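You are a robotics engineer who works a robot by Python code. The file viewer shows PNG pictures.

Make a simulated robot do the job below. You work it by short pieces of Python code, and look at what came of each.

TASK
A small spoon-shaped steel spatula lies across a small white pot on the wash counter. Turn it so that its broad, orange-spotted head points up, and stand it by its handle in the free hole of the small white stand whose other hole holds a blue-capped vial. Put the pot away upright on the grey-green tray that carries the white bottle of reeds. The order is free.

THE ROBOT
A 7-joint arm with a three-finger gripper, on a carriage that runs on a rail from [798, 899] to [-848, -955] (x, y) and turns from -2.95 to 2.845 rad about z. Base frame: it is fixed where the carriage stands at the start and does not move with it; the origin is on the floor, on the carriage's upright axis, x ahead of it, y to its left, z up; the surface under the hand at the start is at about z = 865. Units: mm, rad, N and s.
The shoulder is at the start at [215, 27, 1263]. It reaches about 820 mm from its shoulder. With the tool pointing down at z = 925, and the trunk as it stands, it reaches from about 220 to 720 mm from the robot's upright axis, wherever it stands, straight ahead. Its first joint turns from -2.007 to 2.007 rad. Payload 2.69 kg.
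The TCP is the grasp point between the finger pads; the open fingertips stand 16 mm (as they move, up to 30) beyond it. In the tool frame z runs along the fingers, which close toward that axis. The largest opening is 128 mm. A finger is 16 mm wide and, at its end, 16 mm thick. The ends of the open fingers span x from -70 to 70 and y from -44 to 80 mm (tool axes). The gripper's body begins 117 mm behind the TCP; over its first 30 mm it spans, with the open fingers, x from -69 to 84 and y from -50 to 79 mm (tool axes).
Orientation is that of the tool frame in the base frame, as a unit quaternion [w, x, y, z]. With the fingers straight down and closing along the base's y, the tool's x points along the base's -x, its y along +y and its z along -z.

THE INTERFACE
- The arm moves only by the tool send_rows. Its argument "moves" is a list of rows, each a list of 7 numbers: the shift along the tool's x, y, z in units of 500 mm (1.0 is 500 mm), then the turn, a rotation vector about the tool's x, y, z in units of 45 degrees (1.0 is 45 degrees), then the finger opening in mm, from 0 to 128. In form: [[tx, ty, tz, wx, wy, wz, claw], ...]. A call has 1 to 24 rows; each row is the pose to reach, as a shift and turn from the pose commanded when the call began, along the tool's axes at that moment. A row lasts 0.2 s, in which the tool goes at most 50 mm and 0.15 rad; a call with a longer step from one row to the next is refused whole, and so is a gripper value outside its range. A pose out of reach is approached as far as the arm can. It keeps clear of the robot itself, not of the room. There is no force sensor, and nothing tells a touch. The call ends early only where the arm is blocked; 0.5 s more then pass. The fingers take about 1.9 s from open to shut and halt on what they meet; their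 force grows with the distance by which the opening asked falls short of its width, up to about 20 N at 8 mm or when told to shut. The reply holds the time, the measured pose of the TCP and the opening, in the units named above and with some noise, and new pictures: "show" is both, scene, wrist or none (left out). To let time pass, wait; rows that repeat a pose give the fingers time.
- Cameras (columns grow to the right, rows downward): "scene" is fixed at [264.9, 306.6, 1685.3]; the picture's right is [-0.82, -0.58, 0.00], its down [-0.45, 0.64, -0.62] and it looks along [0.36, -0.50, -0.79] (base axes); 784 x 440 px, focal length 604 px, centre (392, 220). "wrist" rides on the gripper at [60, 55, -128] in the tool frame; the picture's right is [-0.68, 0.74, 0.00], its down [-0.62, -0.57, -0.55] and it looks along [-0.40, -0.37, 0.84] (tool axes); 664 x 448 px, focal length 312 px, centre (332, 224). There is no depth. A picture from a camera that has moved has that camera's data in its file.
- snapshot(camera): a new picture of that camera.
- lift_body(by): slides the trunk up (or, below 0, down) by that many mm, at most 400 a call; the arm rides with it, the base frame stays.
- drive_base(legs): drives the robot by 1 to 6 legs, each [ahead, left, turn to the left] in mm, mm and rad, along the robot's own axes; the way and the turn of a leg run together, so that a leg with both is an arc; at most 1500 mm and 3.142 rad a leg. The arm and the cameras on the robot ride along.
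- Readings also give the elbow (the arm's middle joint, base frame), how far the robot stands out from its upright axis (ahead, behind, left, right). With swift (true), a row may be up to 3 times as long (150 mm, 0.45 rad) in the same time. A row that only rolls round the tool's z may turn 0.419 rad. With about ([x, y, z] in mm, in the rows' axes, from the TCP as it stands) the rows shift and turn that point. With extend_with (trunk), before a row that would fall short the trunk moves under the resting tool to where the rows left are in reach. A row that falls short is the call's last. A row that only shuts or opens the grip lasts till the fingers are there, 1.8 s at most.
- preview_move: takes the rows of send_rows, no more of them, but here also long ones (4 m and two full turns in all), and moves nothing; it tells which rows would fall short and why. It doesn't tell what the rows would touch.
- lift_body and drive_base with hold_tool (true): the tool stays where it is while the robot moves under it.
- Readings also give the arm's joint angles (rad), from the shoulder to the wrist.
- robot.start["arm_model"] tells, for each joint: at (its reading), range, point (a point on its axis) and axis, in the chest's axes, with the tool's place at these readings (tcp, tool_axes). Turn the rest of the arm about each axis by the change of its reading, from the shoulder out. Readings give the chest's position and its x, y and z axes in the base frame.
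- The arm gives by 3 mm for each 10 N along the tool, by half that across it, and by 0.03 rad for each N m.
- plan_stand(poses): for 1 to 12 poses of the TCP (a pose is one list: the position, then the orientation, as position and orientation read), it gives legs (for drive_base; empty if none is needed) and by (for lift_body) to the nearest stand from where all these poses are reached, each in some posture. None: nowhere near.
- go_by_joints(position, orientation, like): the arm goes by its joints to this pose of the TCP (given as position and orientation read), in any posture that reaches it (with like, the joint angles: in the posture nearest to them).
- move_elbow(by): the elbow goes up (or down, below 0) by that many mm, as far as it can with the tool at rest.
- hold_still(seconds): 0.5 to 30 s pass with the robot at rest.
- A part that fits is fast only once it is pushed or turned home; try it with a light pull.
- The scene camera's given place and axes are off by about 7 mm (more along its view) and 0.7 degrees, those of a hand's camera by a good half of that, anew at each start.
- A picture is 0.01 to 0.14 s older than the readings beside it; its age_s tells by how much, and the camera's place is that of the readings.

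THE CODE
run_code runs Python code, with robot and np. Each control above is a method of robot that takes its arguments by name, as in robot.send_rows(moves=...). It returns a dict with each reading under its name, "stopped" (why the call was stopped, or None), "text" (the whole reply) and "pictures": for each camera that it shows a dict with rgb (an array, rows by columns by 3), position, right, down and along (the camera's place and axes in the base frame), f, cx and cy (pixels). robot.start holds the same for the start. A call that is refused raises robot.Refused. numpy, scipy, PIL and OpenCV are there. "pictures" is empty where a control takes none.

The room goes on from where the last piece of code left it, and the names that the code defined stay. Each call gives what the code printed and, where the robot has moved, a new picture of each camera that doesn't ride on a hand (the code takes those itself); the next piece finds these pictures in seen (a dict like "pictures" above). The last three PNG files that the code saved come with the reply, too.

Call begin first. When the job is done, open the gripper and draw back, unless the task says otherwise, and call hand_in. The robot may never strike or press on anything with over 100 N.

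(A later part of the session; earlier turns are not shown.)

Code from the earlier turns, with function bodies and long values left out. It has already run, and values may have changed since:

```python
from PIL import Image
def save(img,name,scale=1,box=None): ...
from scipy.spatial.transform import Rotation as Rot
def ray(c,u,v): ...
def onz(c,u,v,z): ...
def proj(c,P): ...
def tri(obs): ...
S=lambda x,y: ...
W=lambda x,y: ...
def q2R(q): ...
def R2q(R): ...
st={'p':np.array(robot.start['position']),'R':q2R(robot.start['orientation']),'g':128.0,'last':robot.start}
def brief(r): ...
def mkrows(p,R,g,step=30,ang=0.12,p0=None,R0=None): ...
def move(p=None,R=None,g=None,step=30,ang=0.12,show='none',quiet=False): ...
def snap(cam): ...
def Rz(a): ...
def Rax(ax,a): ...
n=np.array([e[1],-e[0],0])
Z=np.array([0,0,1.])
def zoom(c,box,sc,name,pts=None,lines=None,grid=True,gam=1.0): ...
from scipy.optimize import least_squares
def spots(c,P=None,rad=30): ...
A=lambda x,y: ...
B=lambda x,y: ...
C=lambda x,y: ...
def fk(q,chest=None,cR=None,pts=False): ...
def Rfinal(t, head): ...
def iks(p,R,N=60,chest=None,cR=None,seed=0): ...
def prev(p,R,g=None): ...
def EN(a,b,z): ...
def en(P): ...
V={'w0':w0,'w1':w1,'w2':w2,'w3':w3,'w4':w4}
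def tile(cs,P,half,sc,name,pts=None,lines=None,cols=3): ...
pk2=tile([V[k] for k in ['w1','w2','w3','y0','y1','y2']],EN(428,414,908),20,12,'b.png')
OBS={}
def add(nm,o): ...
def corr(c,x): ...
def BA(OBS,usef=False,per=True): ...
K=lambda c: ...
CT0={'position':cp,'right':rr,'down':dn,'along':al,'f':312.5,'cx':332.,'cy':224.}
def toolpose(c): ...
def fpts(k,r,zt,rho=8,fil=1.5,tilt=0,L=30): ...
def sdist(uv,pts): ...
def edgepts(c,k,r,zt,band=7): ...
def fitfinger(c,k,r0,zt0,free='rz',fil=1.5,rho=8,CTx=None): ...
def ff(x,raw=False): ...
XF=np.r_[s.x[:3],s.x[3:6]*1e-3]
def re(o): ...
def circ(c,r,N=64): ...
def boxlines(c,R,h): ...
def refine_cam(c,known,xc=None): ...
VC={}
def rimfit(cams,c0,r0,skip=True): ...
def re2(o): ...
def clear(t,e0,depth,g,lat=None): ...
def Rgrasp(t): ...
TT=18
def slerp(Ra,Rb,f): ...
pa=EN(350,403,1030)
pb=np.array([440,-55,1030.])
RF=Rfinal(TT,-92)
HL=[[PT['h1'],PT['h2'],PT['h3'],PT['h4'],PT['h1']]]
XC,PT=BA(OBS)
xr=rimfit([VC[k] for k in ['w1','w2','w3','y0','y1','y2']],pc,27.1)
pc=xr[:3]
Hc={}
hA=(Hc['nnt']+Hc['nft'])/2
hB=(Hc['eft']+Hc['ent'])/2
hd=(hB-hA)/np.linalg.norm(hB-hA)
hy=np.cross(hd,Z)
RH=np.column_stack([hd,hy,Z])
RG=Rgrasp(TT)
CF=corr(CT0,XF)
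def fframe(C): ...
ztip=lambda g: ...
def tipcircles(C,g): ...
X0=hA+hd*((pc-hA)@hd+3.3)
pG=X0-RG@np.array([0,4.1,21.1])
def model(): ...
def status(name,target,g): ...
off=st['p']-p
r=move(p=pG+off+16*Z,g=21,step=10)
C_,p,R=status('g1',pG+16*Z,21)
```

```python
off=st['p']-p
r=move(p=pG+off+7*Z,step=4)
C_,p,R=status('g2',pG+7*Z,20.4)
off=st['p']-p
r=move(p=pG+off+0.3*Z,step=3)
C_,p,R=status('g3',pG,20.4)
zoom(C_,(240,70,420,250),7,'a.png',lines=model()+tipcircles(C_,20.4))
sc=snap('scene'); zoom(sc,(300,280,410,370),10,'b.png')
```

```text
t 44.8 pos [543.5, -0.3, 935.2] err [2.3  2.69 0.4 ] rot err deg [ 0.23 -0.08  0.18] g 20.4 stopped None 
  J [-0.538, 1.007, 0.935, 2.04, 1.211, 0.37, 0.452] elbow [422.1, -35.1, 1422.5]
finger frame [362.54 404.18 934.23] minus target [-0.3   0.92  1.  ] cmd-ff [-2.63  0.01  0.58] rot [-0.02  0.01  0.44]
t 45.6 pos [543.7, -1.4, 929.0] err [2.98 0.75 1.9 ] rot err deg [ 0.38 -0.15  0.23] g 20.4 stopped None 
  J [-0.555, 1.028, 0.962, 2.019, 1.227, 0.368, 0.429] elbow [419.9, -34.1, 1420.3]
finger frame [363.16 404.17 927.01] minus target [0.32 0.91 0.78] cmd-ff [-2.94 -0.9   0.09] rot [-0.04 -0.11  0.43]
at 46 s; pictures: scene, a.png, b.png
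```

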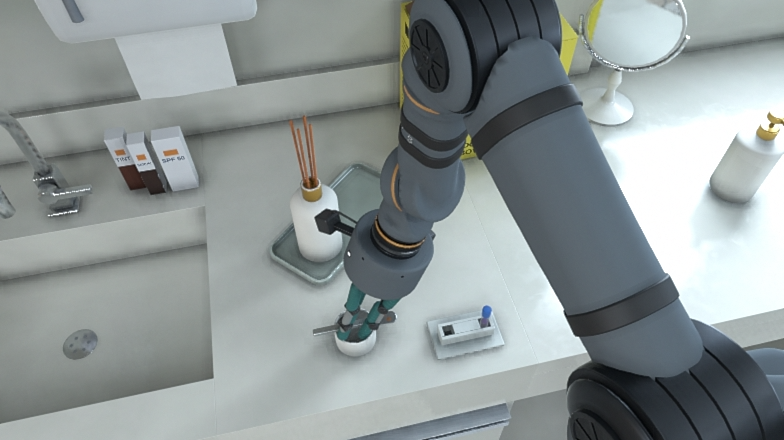

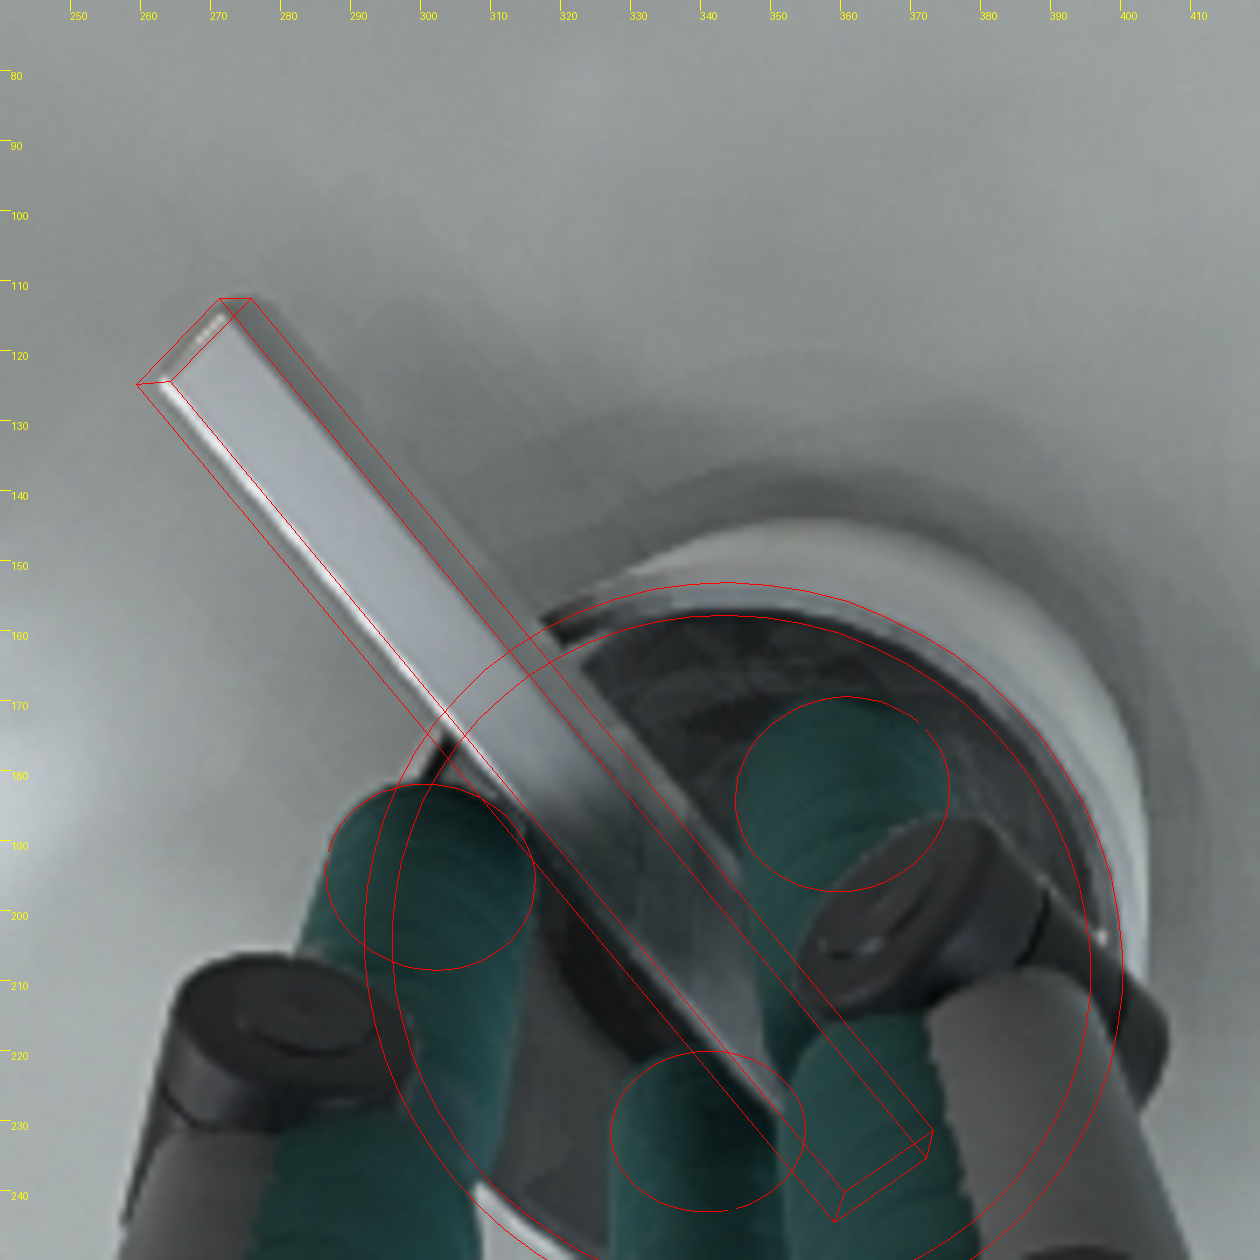

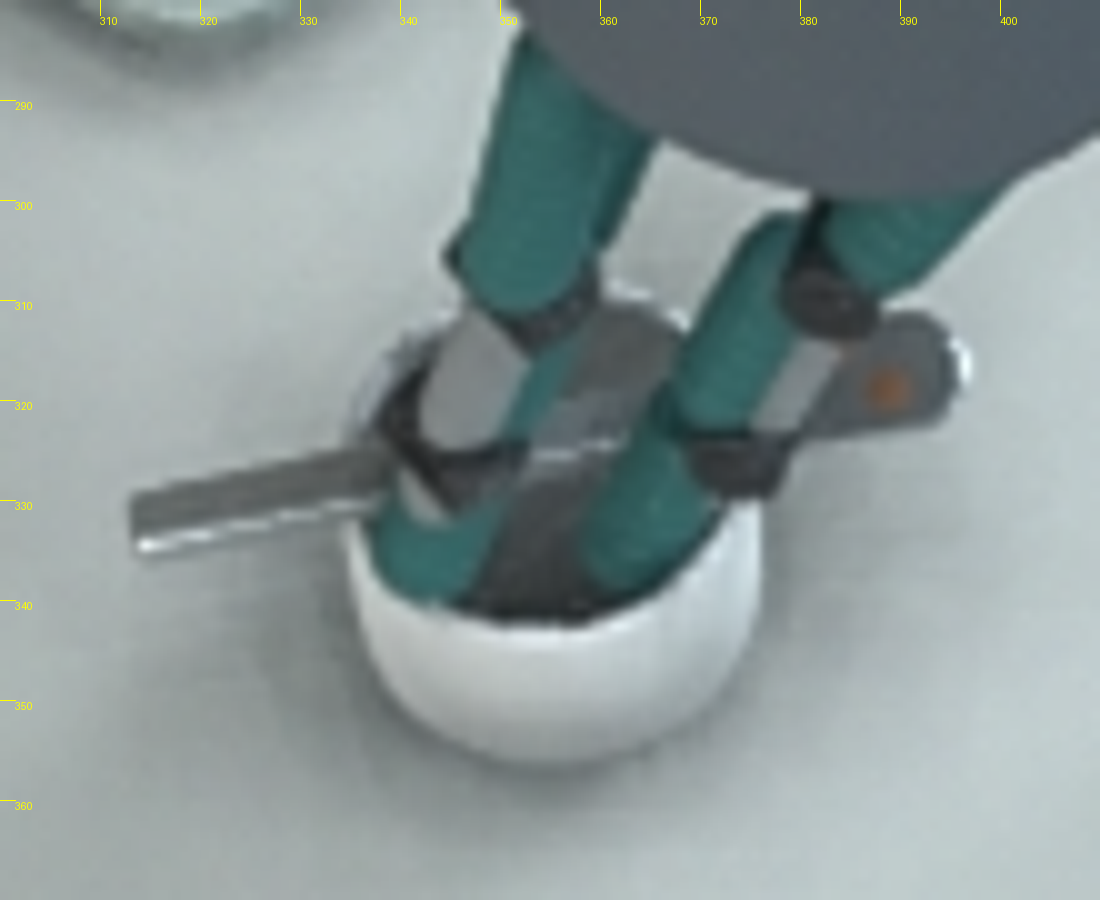

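```python
r=move(p=st['p']-1.6*Z+0.6*n,step=2)
C_,p,R=status('g4',pG,20.4)
r=move(g=16); 
r=move(g=0); r=robot.hold_still(seconds=0.6); print(r['gripper_width'])
C_,p,R=status('g5',pG,17)
zoom(C_,(240,70,420,250),7,'a.png',lines=model()+tipcircles(C_,r['gripper_width']))
sc=snap('scene'); zoom(sc,(300,280,410,370),10,'b.png')
```

```text
t 45.9 pos [543.6, -1.3, 928.7] err [2.43 1.25 3.2 ] rot err deg [ 0.39 -0.13  0.08] g 20.4 stopped None 
  J [-0.557, 1.031, 0.963, 2.018, 1.229, 0.372, 0.428] elbow [422.3, -33.7, 1418.6]
finger frame [363.22 404.01 926.71] minus target [0.37 0.75 0.48] cmd-ff [-3.   -0.14 -1.21] rot [ 0.05 -0.16  0.39]
t 46.5 pos [542.8, -0.4, 927.8] err [1.63 2.15 2.3 ] rot err deg [0.3  0.08 0.1 ] g 18.6 stopped None 
  J [-0.546, 1.016, 0.962, 2.019, 1.223, 0.37, 0.44] elbow [421.0, -29.8, 1415.0]
t 47.4 pos [542.8, -0.3, 928.2] err [1.63 2.25 2.7 ] rot err deg [ 0.46 -0.22 -0.03] g 18.6 stopped None 
  J [-0.562, 1.04, 0.965, 2.018, 1.234, 0.372, 0.421] elbow [421.6, -34.3, 1416.5]
18.6
finger frame [363.89 402.58 927.46] minus target [ 1.04 -0.68  1.24] cmd-ff [-3.67  1.29 -1.96] rot [ 0.14 -0.25  0.24]
at 48 s; pictures: scene, a.png, b.png
```

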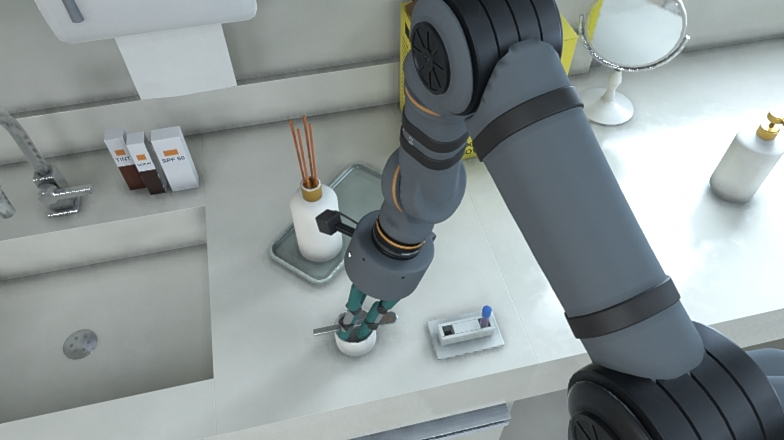

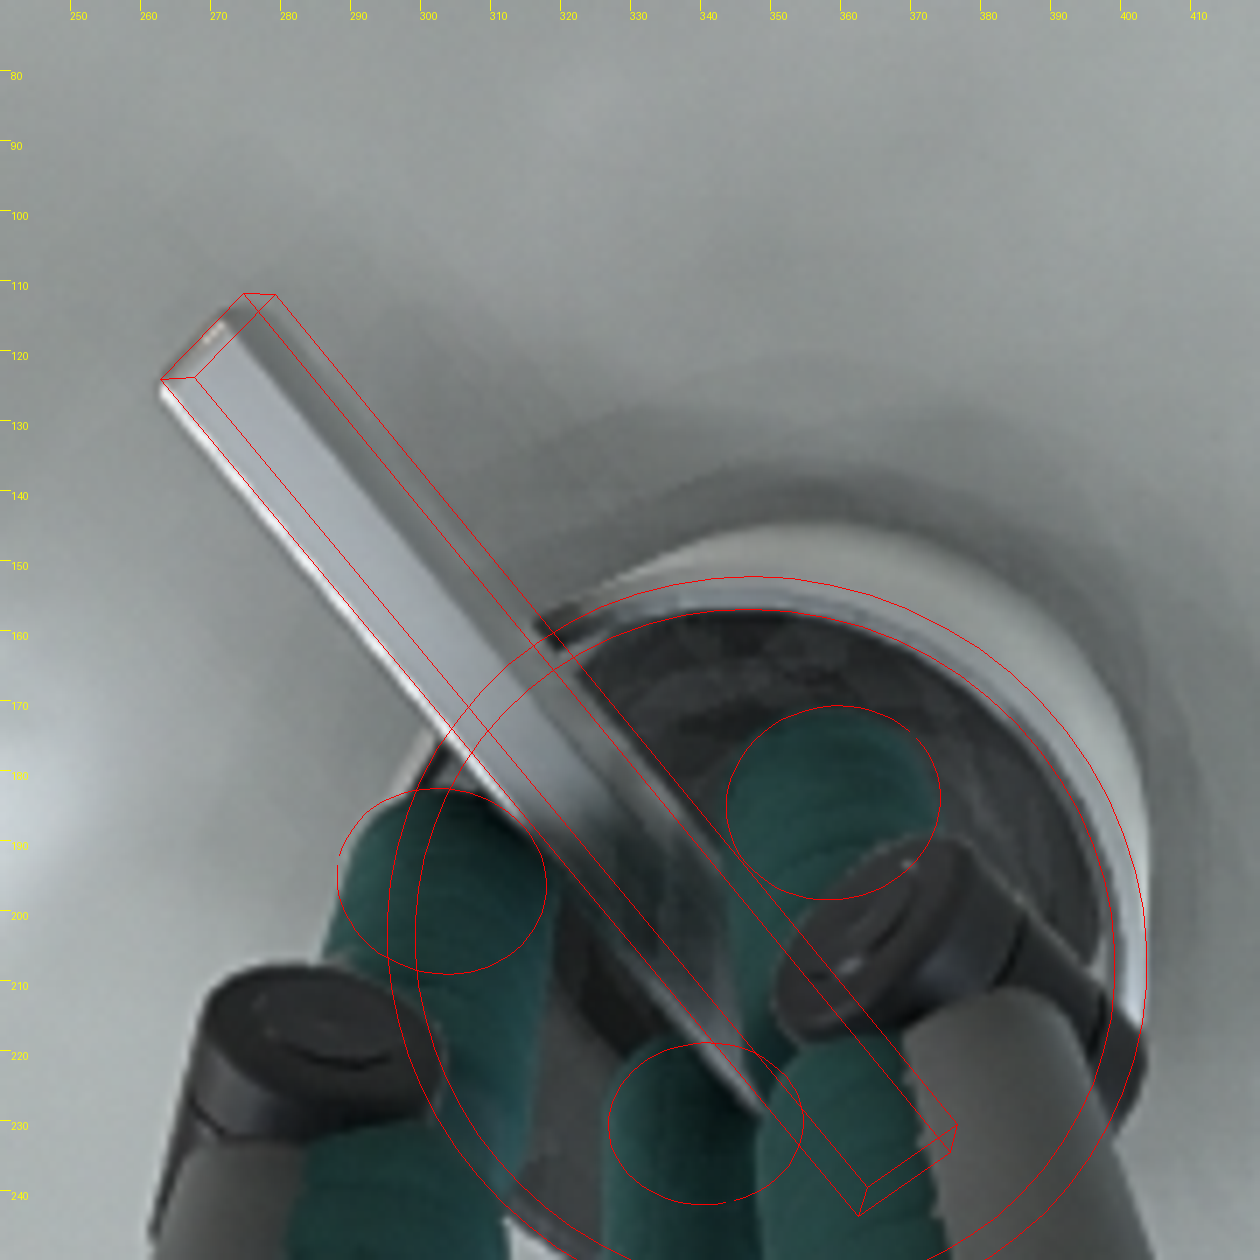

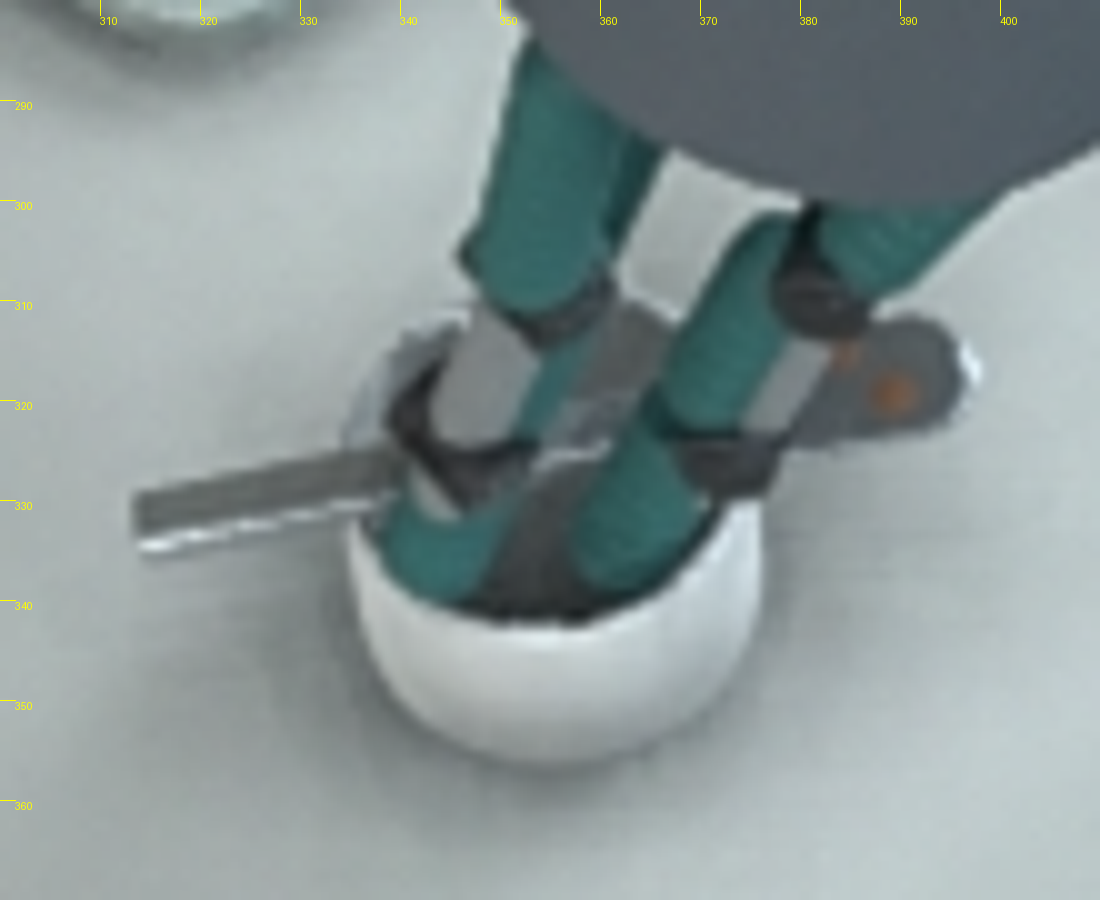

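```python
r=move(p=st['p']+14*Z,step=3.5)
C_,p,R=status('g6',pG,17)
r=move(p=st['p']+40*Z,step=10)
C_,p,R=status('g7',pG,17)
ims=[]
for k in ['g5','g6','g7']:
    zoom(V[k],(240,90,400,250),4,'/tmp/t.bmp'); ims.append(np.array(Image.open('/tmp/t.bmp')))
Image.fromarray(np.hstack(ims)).save('a.png')
sc=snap('scene'); zoom(sc,(290,250,420,370),8,'b.png')
```

```text
t 49.0 pos [542.7, -1.4, 939.9] err [1.53 1.15 0.4 ] rot err deg [-0.01 -0.06  0.05] g 18.6 stopped None 
  J [-0.534, 1.002, 0.918, 2.053, 1.208, 0.367, 0.461] elbow [416.6, -28.0, 1428.8]
finger frame [362.38 404.92 939.99] minus target [-0.47  1.67 13.77] cmd-ff [-2.16 -1.06 -0.49] rot [-0.27 -0.13  0.24]
t 50.3 pos [542.4, 0.2, 980.3] err [1.23 2.75 0.8 ] rot err deg [-0.01 -0.06  0.05] g 18.6 stopped None 
  J [-0.422, 0.853, 0.766, 2.154, 1.086, 0.379, 0.618] elbow [406.4, -28.4, 1465.0]
finger frame [363.5  402.63 979.86] minus target [ 0.65 -0.63 53.64] cmd-ff [-3.28  1.24 -0.36] rot [-0.05 -0.04  0.31]
at 50 s; pictures: scene, a.png, b.png
```

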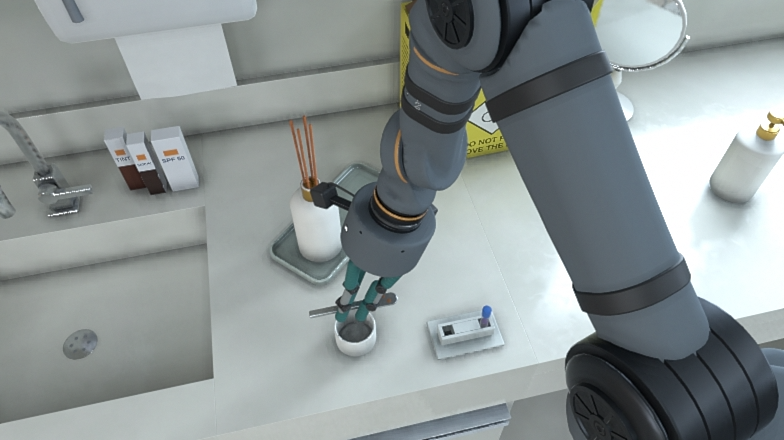

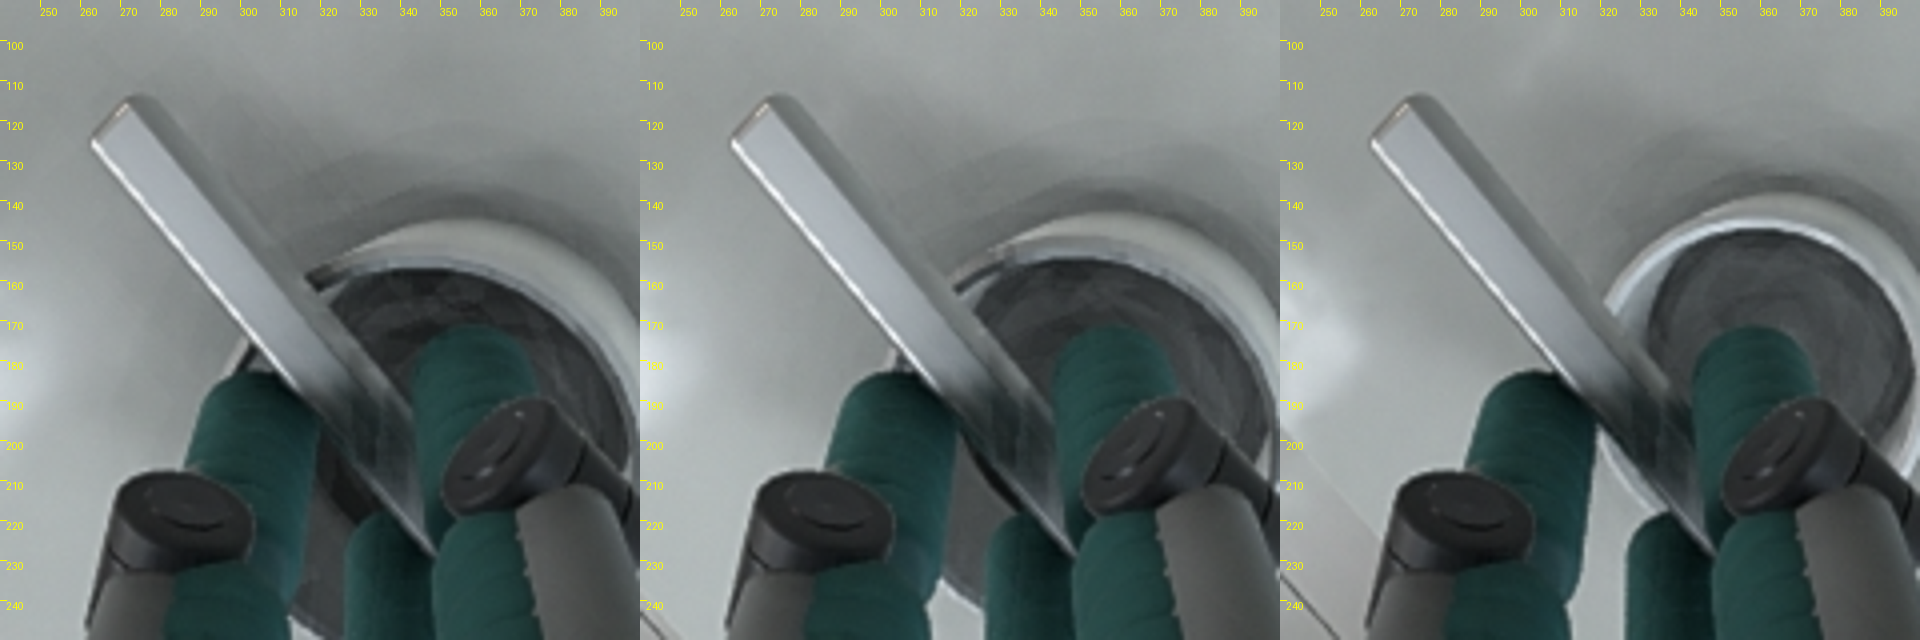

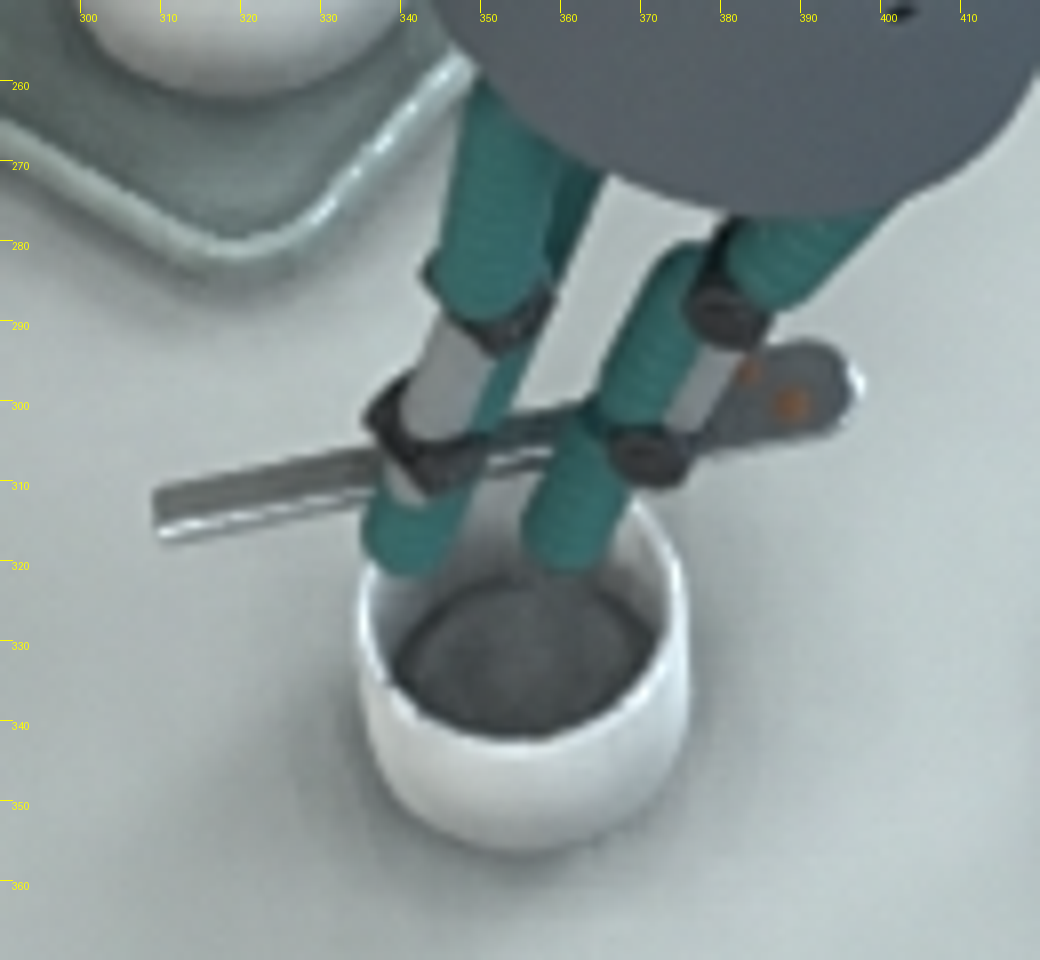

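```python
p5,R5=fframe(K(V['g5']))
tB=R5.T@(hB-p5); tRH=R5.T@RH; print(tB,tRH)
# lateral correction from the picture: grip centres the handle at y ~ 4.3
def hmodel(tB,tRH): return boxlines(tB-39.6*tRH[:,0],tRH,[39.6,4.5,3])
tB=tB+np.array([0,-0.6,0])
def handimg(c,name):
    C=dict(CF); C['rgb']=c['rgb']; zoom(C,(240,90,400,250),6,name,lines=hmodel(tB,tRH))
handimg(V['g7'],'a.png')
r=move(p=pa,step=20)
for f in (.25,.5,.75,1):
    r=move(p=pa+(pb-pa)*f,R=slerp(RG,RF,f),ang=0.06)
    if r['stopped']: break
V['i0']=snap('wrist'); handimg(V['i0'],'b.png')
sc=snap('scene'); zoom(sc,(380,220,530,360),7,'c.png')
```

```text
[52.48  4.99 39.77] [[ 0.95 -0.    0.31]
 [ 0.    1.    0.  ]
 [ 0.31  0.   -0.95]]
t 51.4 pos [533.9, -7.5, 1029.9] err [ 0.22  2.06 -0.1 ] rot err deg [-0.01 -0.06  0.05] g 18.6 stopped None 
  J [-0.276, 0.684, 0.565, 2.258, 0.857, 0.426, 0.862] elbow [379.9, -28.0, 1505.2]
t 53.4 pos [511.2, -19.6, 1029.6] err [ 0.94  1.32 -0.4 ] rot err deg [-0.01 -0.1  -0.31] g 18.6 stopped None 
  J [-0.426, 0.6, 0.543, 2.213, -0.428, 0.382, 2.185] elbow [381.2, 35.4, 1512.0]
t 55.5 pos [486.8, -30.8, 1030.0] err [-0.04  1.48  0.  ] rot err deg [-0.08 -0.02 -0.15] g 18.6 stopped None 
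  J [-0.681, 0.675, 0.677, 2.117, -1.119, 0.726, 2.648] elbow [388.2, 97.5, 1484.1]
t 57.6 pos [465.1, -42.6, 1030.8] err [1.68 1.04 0.8 ] rot err deg [ 0.03 -0.28 -0.1 ] g 18.6 stopped None 
  J [-0.78, 0.588, 0.901, 2.072, -1.447, 1.094, 2.787] elbow [414.8, 154.3, 1434.7]
t 59.6 pos [441.3, -52.9, 1030.7] err [1.3 2.1 0.7] rot err deg [0.13 0.07 0.45] g 18.6 stopped None 
  J [-0.808, 0.466, 1.206, 2.012, -1.642, 1.456, 2.796] elbow [430.0, 207.1, 1352.6]
at 60 s; pictures: scene, a.png, b.png, c.png
```

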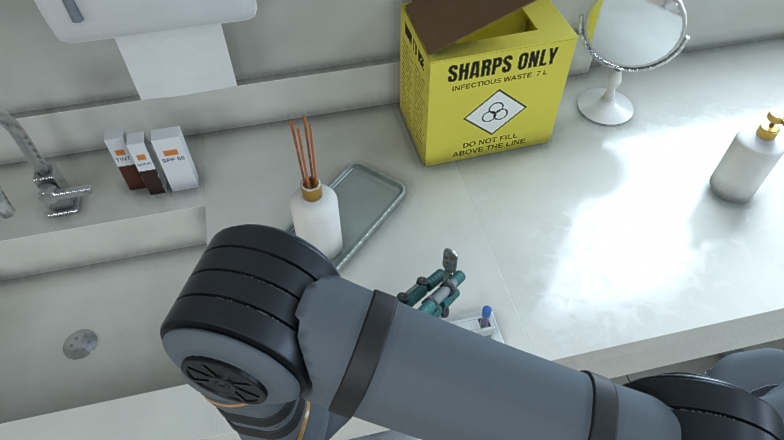

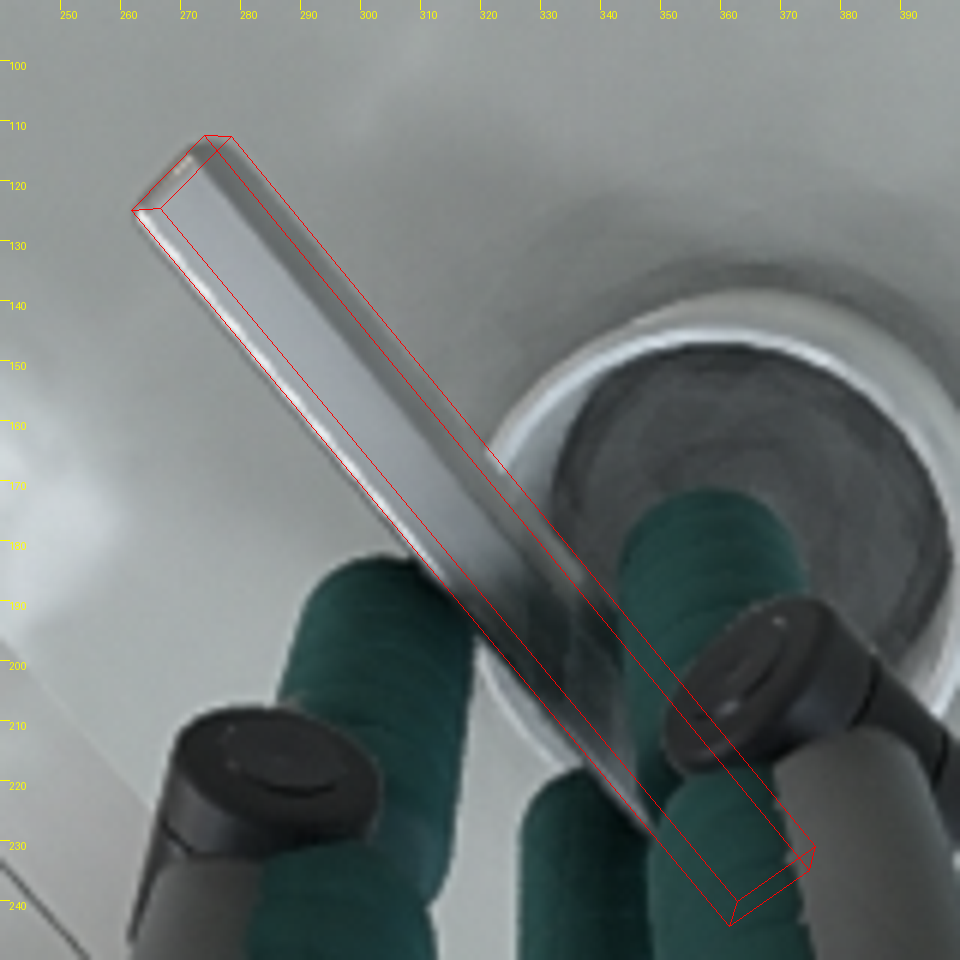

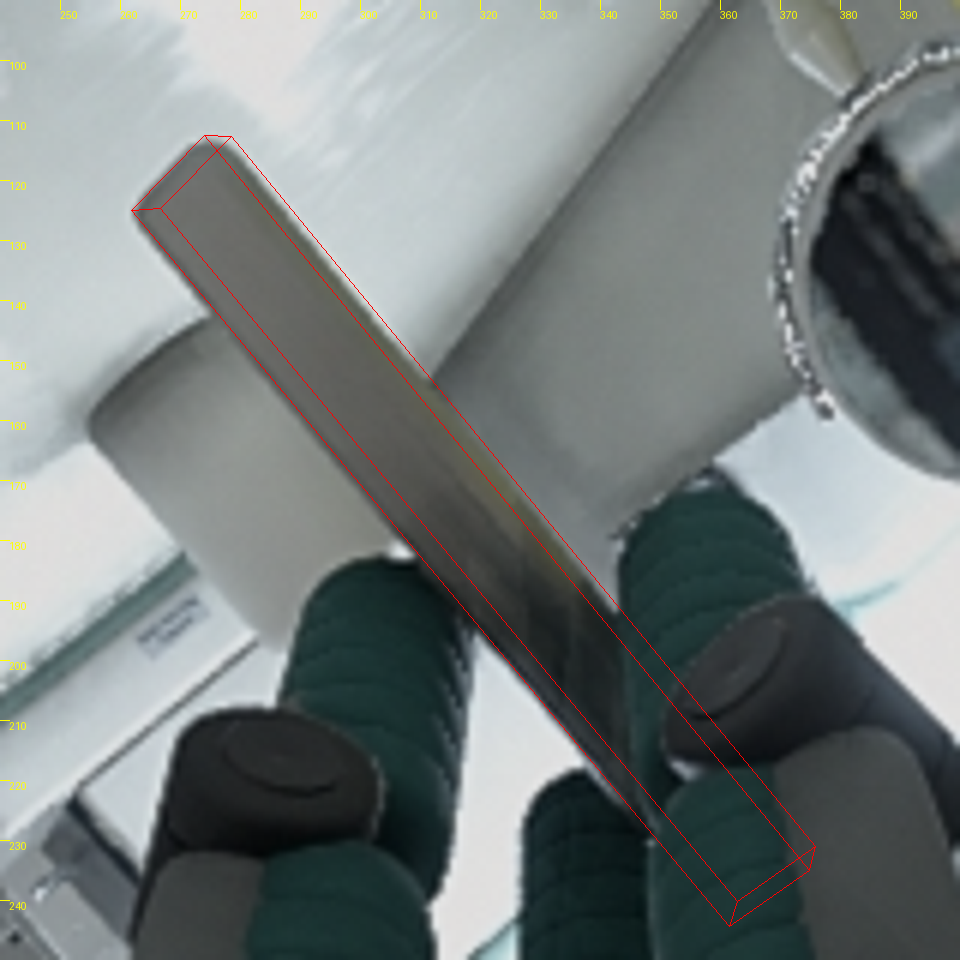

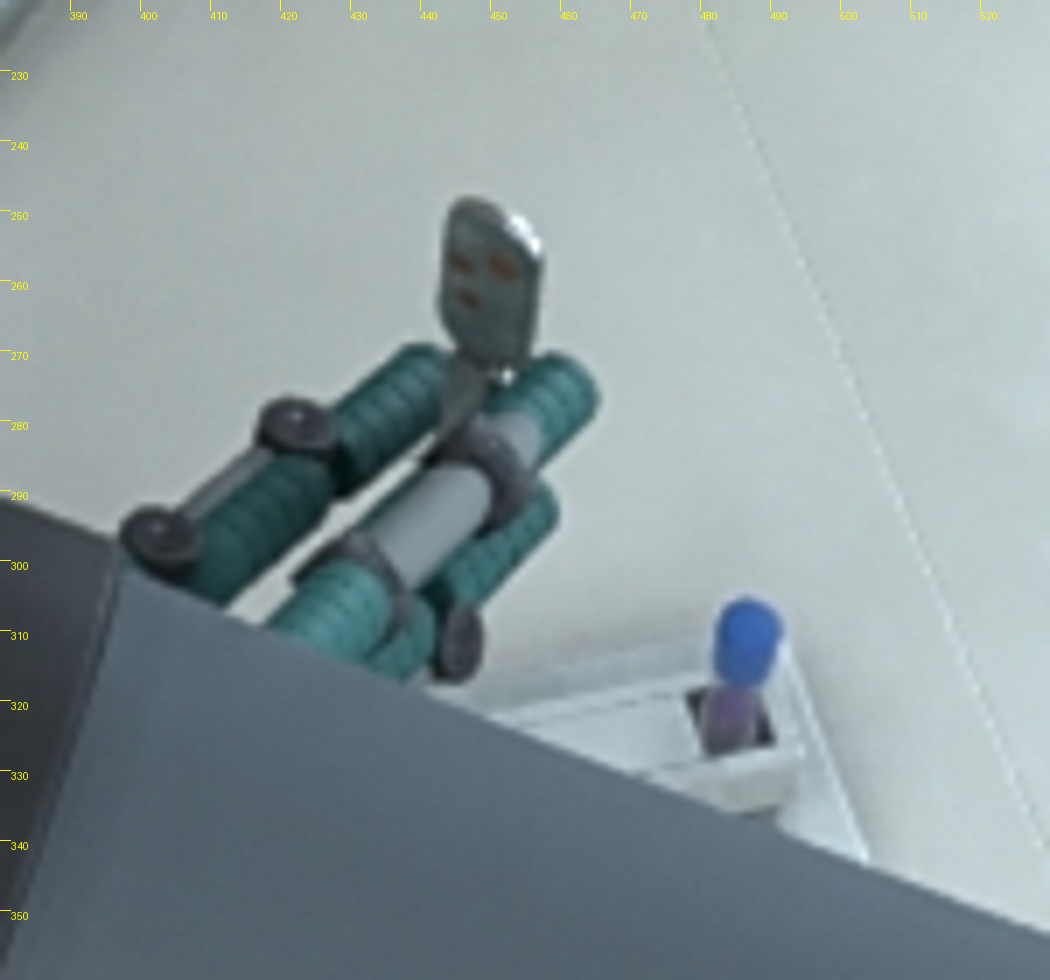

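```python
tB=tB+np.array([0,-0.3,0])
HC=np.mean([PT[k] for k in ['h1','h2','h3','h4']],0); print(HC,en(HC))
def hole_lines(): return [[PT['h1'],PT['h2'],PT['h3'],PT['h4'],PT['h1']]]
def istat(name):
    c=snap('wrist'); V[name]=c; C=K(c); p,R=fframe(C); E=p+R@tB; ax=R@tRH[:,0]
    print(name,'end - hole (e,n,z)',en(E-HC),'axis',np.degrees(en(ax)[:2]))
    return C,p,R,E,ax
def ishow(C,p,R,name,box=(200,50,370,220),sc=7):
    L=hole_lines()+[[p+R@a for a in l] for l in hmodel(tB,tRH)]
    E=p+R@tB; RR=R@tRH; foot=[E+a*4.5*RR[:,1]+b*3*RR[:,2] for a,b in[(1,1),(1,-1),(-1,-1),(-1,1),(1,1)]]
    foot=[np.r_[q[:2],HC[2]] for q in foot]
    zoom(C,box,sc,name,lines=L+[foot])
def servo(name,dz,fixrot=True,step=8,d=np.zeros(3)):
    C,p,R,E,ax=istat(name)
    dR=np.eye(3)
    if fixrot:
        v=np.cross(ax,-Z); dR=Rot.from_rotvec(v).as_matrix()
    E2=p+dR@R@tB
    return move(p=st['p']+(HC+d+dz*Z-E2),R=dR@st['R'],step=step,ang=.03)
r=servo('i1',20,step=12)
C_,p,R,E,ax=istat('i2'); ishow(C_,p,R,'a.png')
r=servo('i2',6,fixrot=False,step=4)
C_,p,R,E,ax=istat('i3'); ishow(C_,p,R,'b.png')
save(V['i3']['rgb'],'c.png',2)
```

```text
[436.92 -79.81 888.59] [233.05 378.1  888.59]
i1 end - hole (e,n,z) [ 9.34  1.51 77.57] axis [-0.31  0.15]
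t 60.9 pos [434.6, -58.0, 973.8] err [2.08 3.29 1.25] rot err deg [ 0.27  0.15 -0.25] g 18.6 stopped None 
  J [-0.792, 0.459, 1.4, 1.888, -1.655, 1.415, 2.883] elbow [441.7, 205.6, 1297.5]
i2 end - hole (e,n,z) [ 1.76  0.57 21.05] axis [ 0.12 -0.07]
i2 end - hole (e,n,z) [ 1.76  0.57 21.05] axis [ 0.12 -0.07]
t 62.2 pos [431.8, -60.7, 957.0] err [ 0.87  1.52 -0.5 ] rot err deg [ 0.31  0.07 -0.09] g 18.6 stopped None 
  J [-0.787, 0.456, 1.447, 1.852, -1.658, 1.41, 2.897] elbow [444.6, 206.1, 1282.8]
i3 end - hole (e,n,z) [-0.39  1.14  6.48] axis [ 0.14 -0.26]
at 62 s; pictures: scene, a.png, b.png, c.png
```

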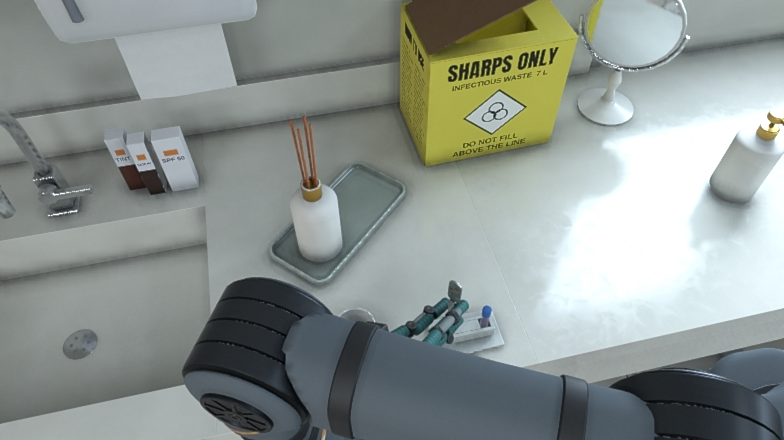

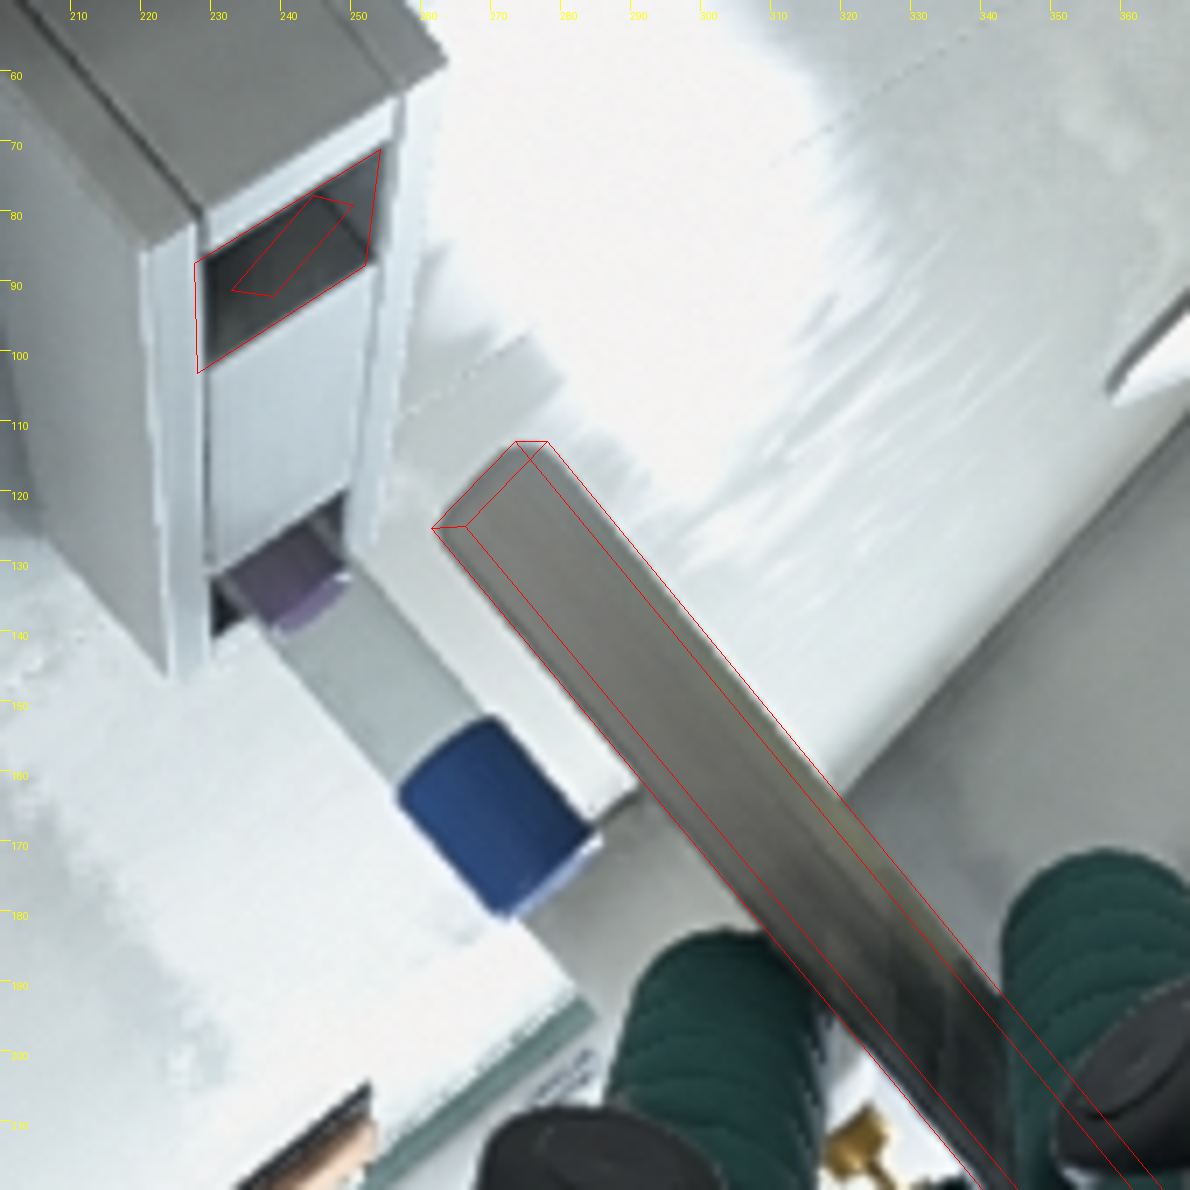

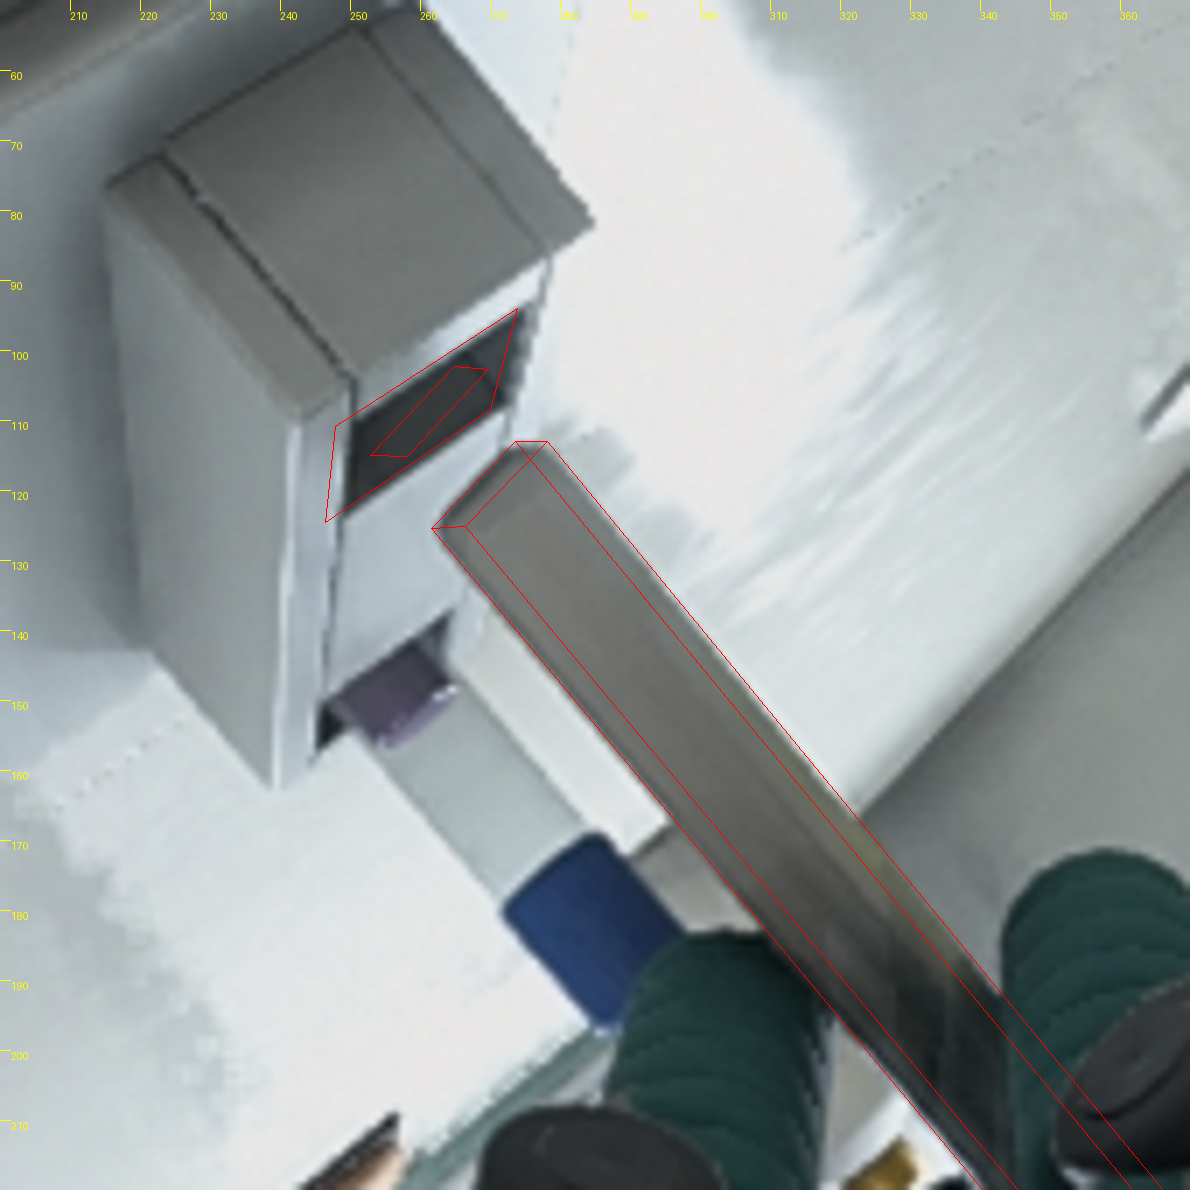

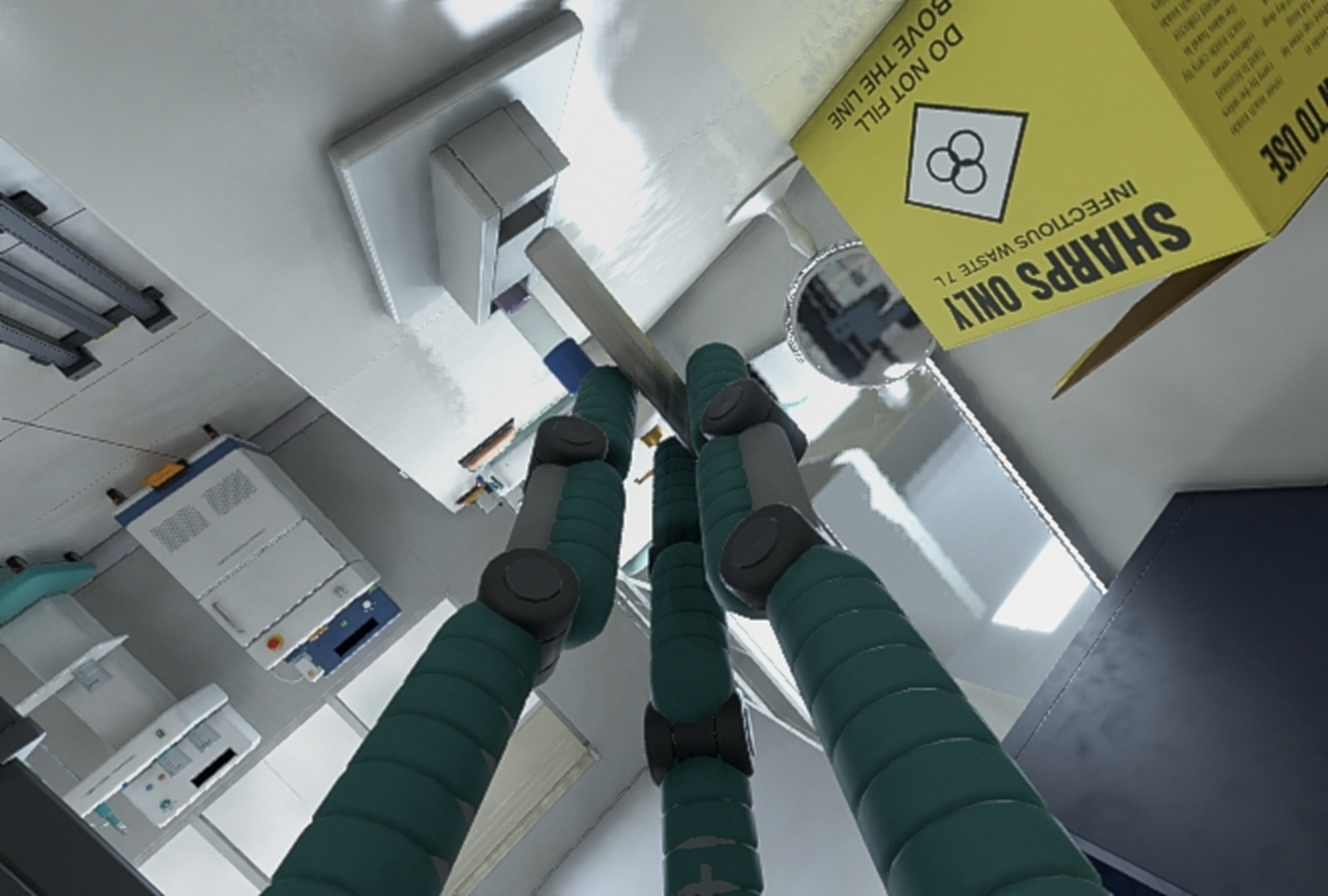

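```python
Ci=K(V['i3'])
def vheight(C,top,bot):
    T=onz(C,*top,HC[2]); s=least_squares(lambda z:proj(C,np.r_[T[:2],z])-bot,[870.]); return en(T),s.x,s.fun
print(vheight(Ci,(200+295/7,50+425/7),(200+105/7,50+185/7)))
print(vheight(K(V['f1']),(100+531/5,438/5),(100+388/5,268/5)),vheight(K(V['f1']),(100+750/5,300/5),(100+622/5,141/5)))
D=1.0*n
r=servo('i3',-3,fixrot=False,step=3,d=D)
C_,p,R,E,ax=istat('i4'); ishow(C_,p,R,'a.png',(210,70,380,240))
r=servo('i4',-13,fixrot=True,step=3,d=D)
C_,p,R,E,ax=istat('i5'); ishow(C_,p,R,'b.png',(210,70,380,240))
```

```text
(array([245.24, 366.49, 888.59]), array([870.05]), array([-0.83,  0.7 ]))
(array([245.37, 365.46, 888.59]), array([870.35]), array([ 0.01, -0.01])) (array([246.3 , 390.18, 888.59]), array([870.94]), array([-0.07,  0.06]))
i3 end - hole (e,n,z) [-0.39  1.14  6.48] axis [ 0.14 -0.26]
t 63.3 pos [432.0, -59.5, 949.3] err [0.92 2.33 1.28] rot err deg [ 0.33  0.09 -0.21] g 18.6 stopped None 
  J [-0.784, 0.45, 1.482, 1.822, -1.658, 1.41, 2.901] elbow [445.7, 208.1, 1276.1]
i4 end - hole (e,n,z) [-2.52  0.44 -2.85] axis [ 0.16 -0.16]
i4 end - hole (e,n,z) [-2.52  0.44 -2.85] axis [ 0.16 -0.16]
t 64.4 pos [433.8, -59.9, 938.6] err [0.63 0.19 0.81] rot err deg [ 0.19 -0.03 -0.11] g 18.6 stopped None 
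  J [-0.78, 0.438, 1.522, 1.772, -1.651, 1.421, 2.89] elbow [442.0, 208.9, 1264.1]
i5 end - hole (e,n,z) [ -0.19   1.21 -12.36] axis [-0.04  0.25]
at 64 s; pictures: scene, a.png, b.png
```

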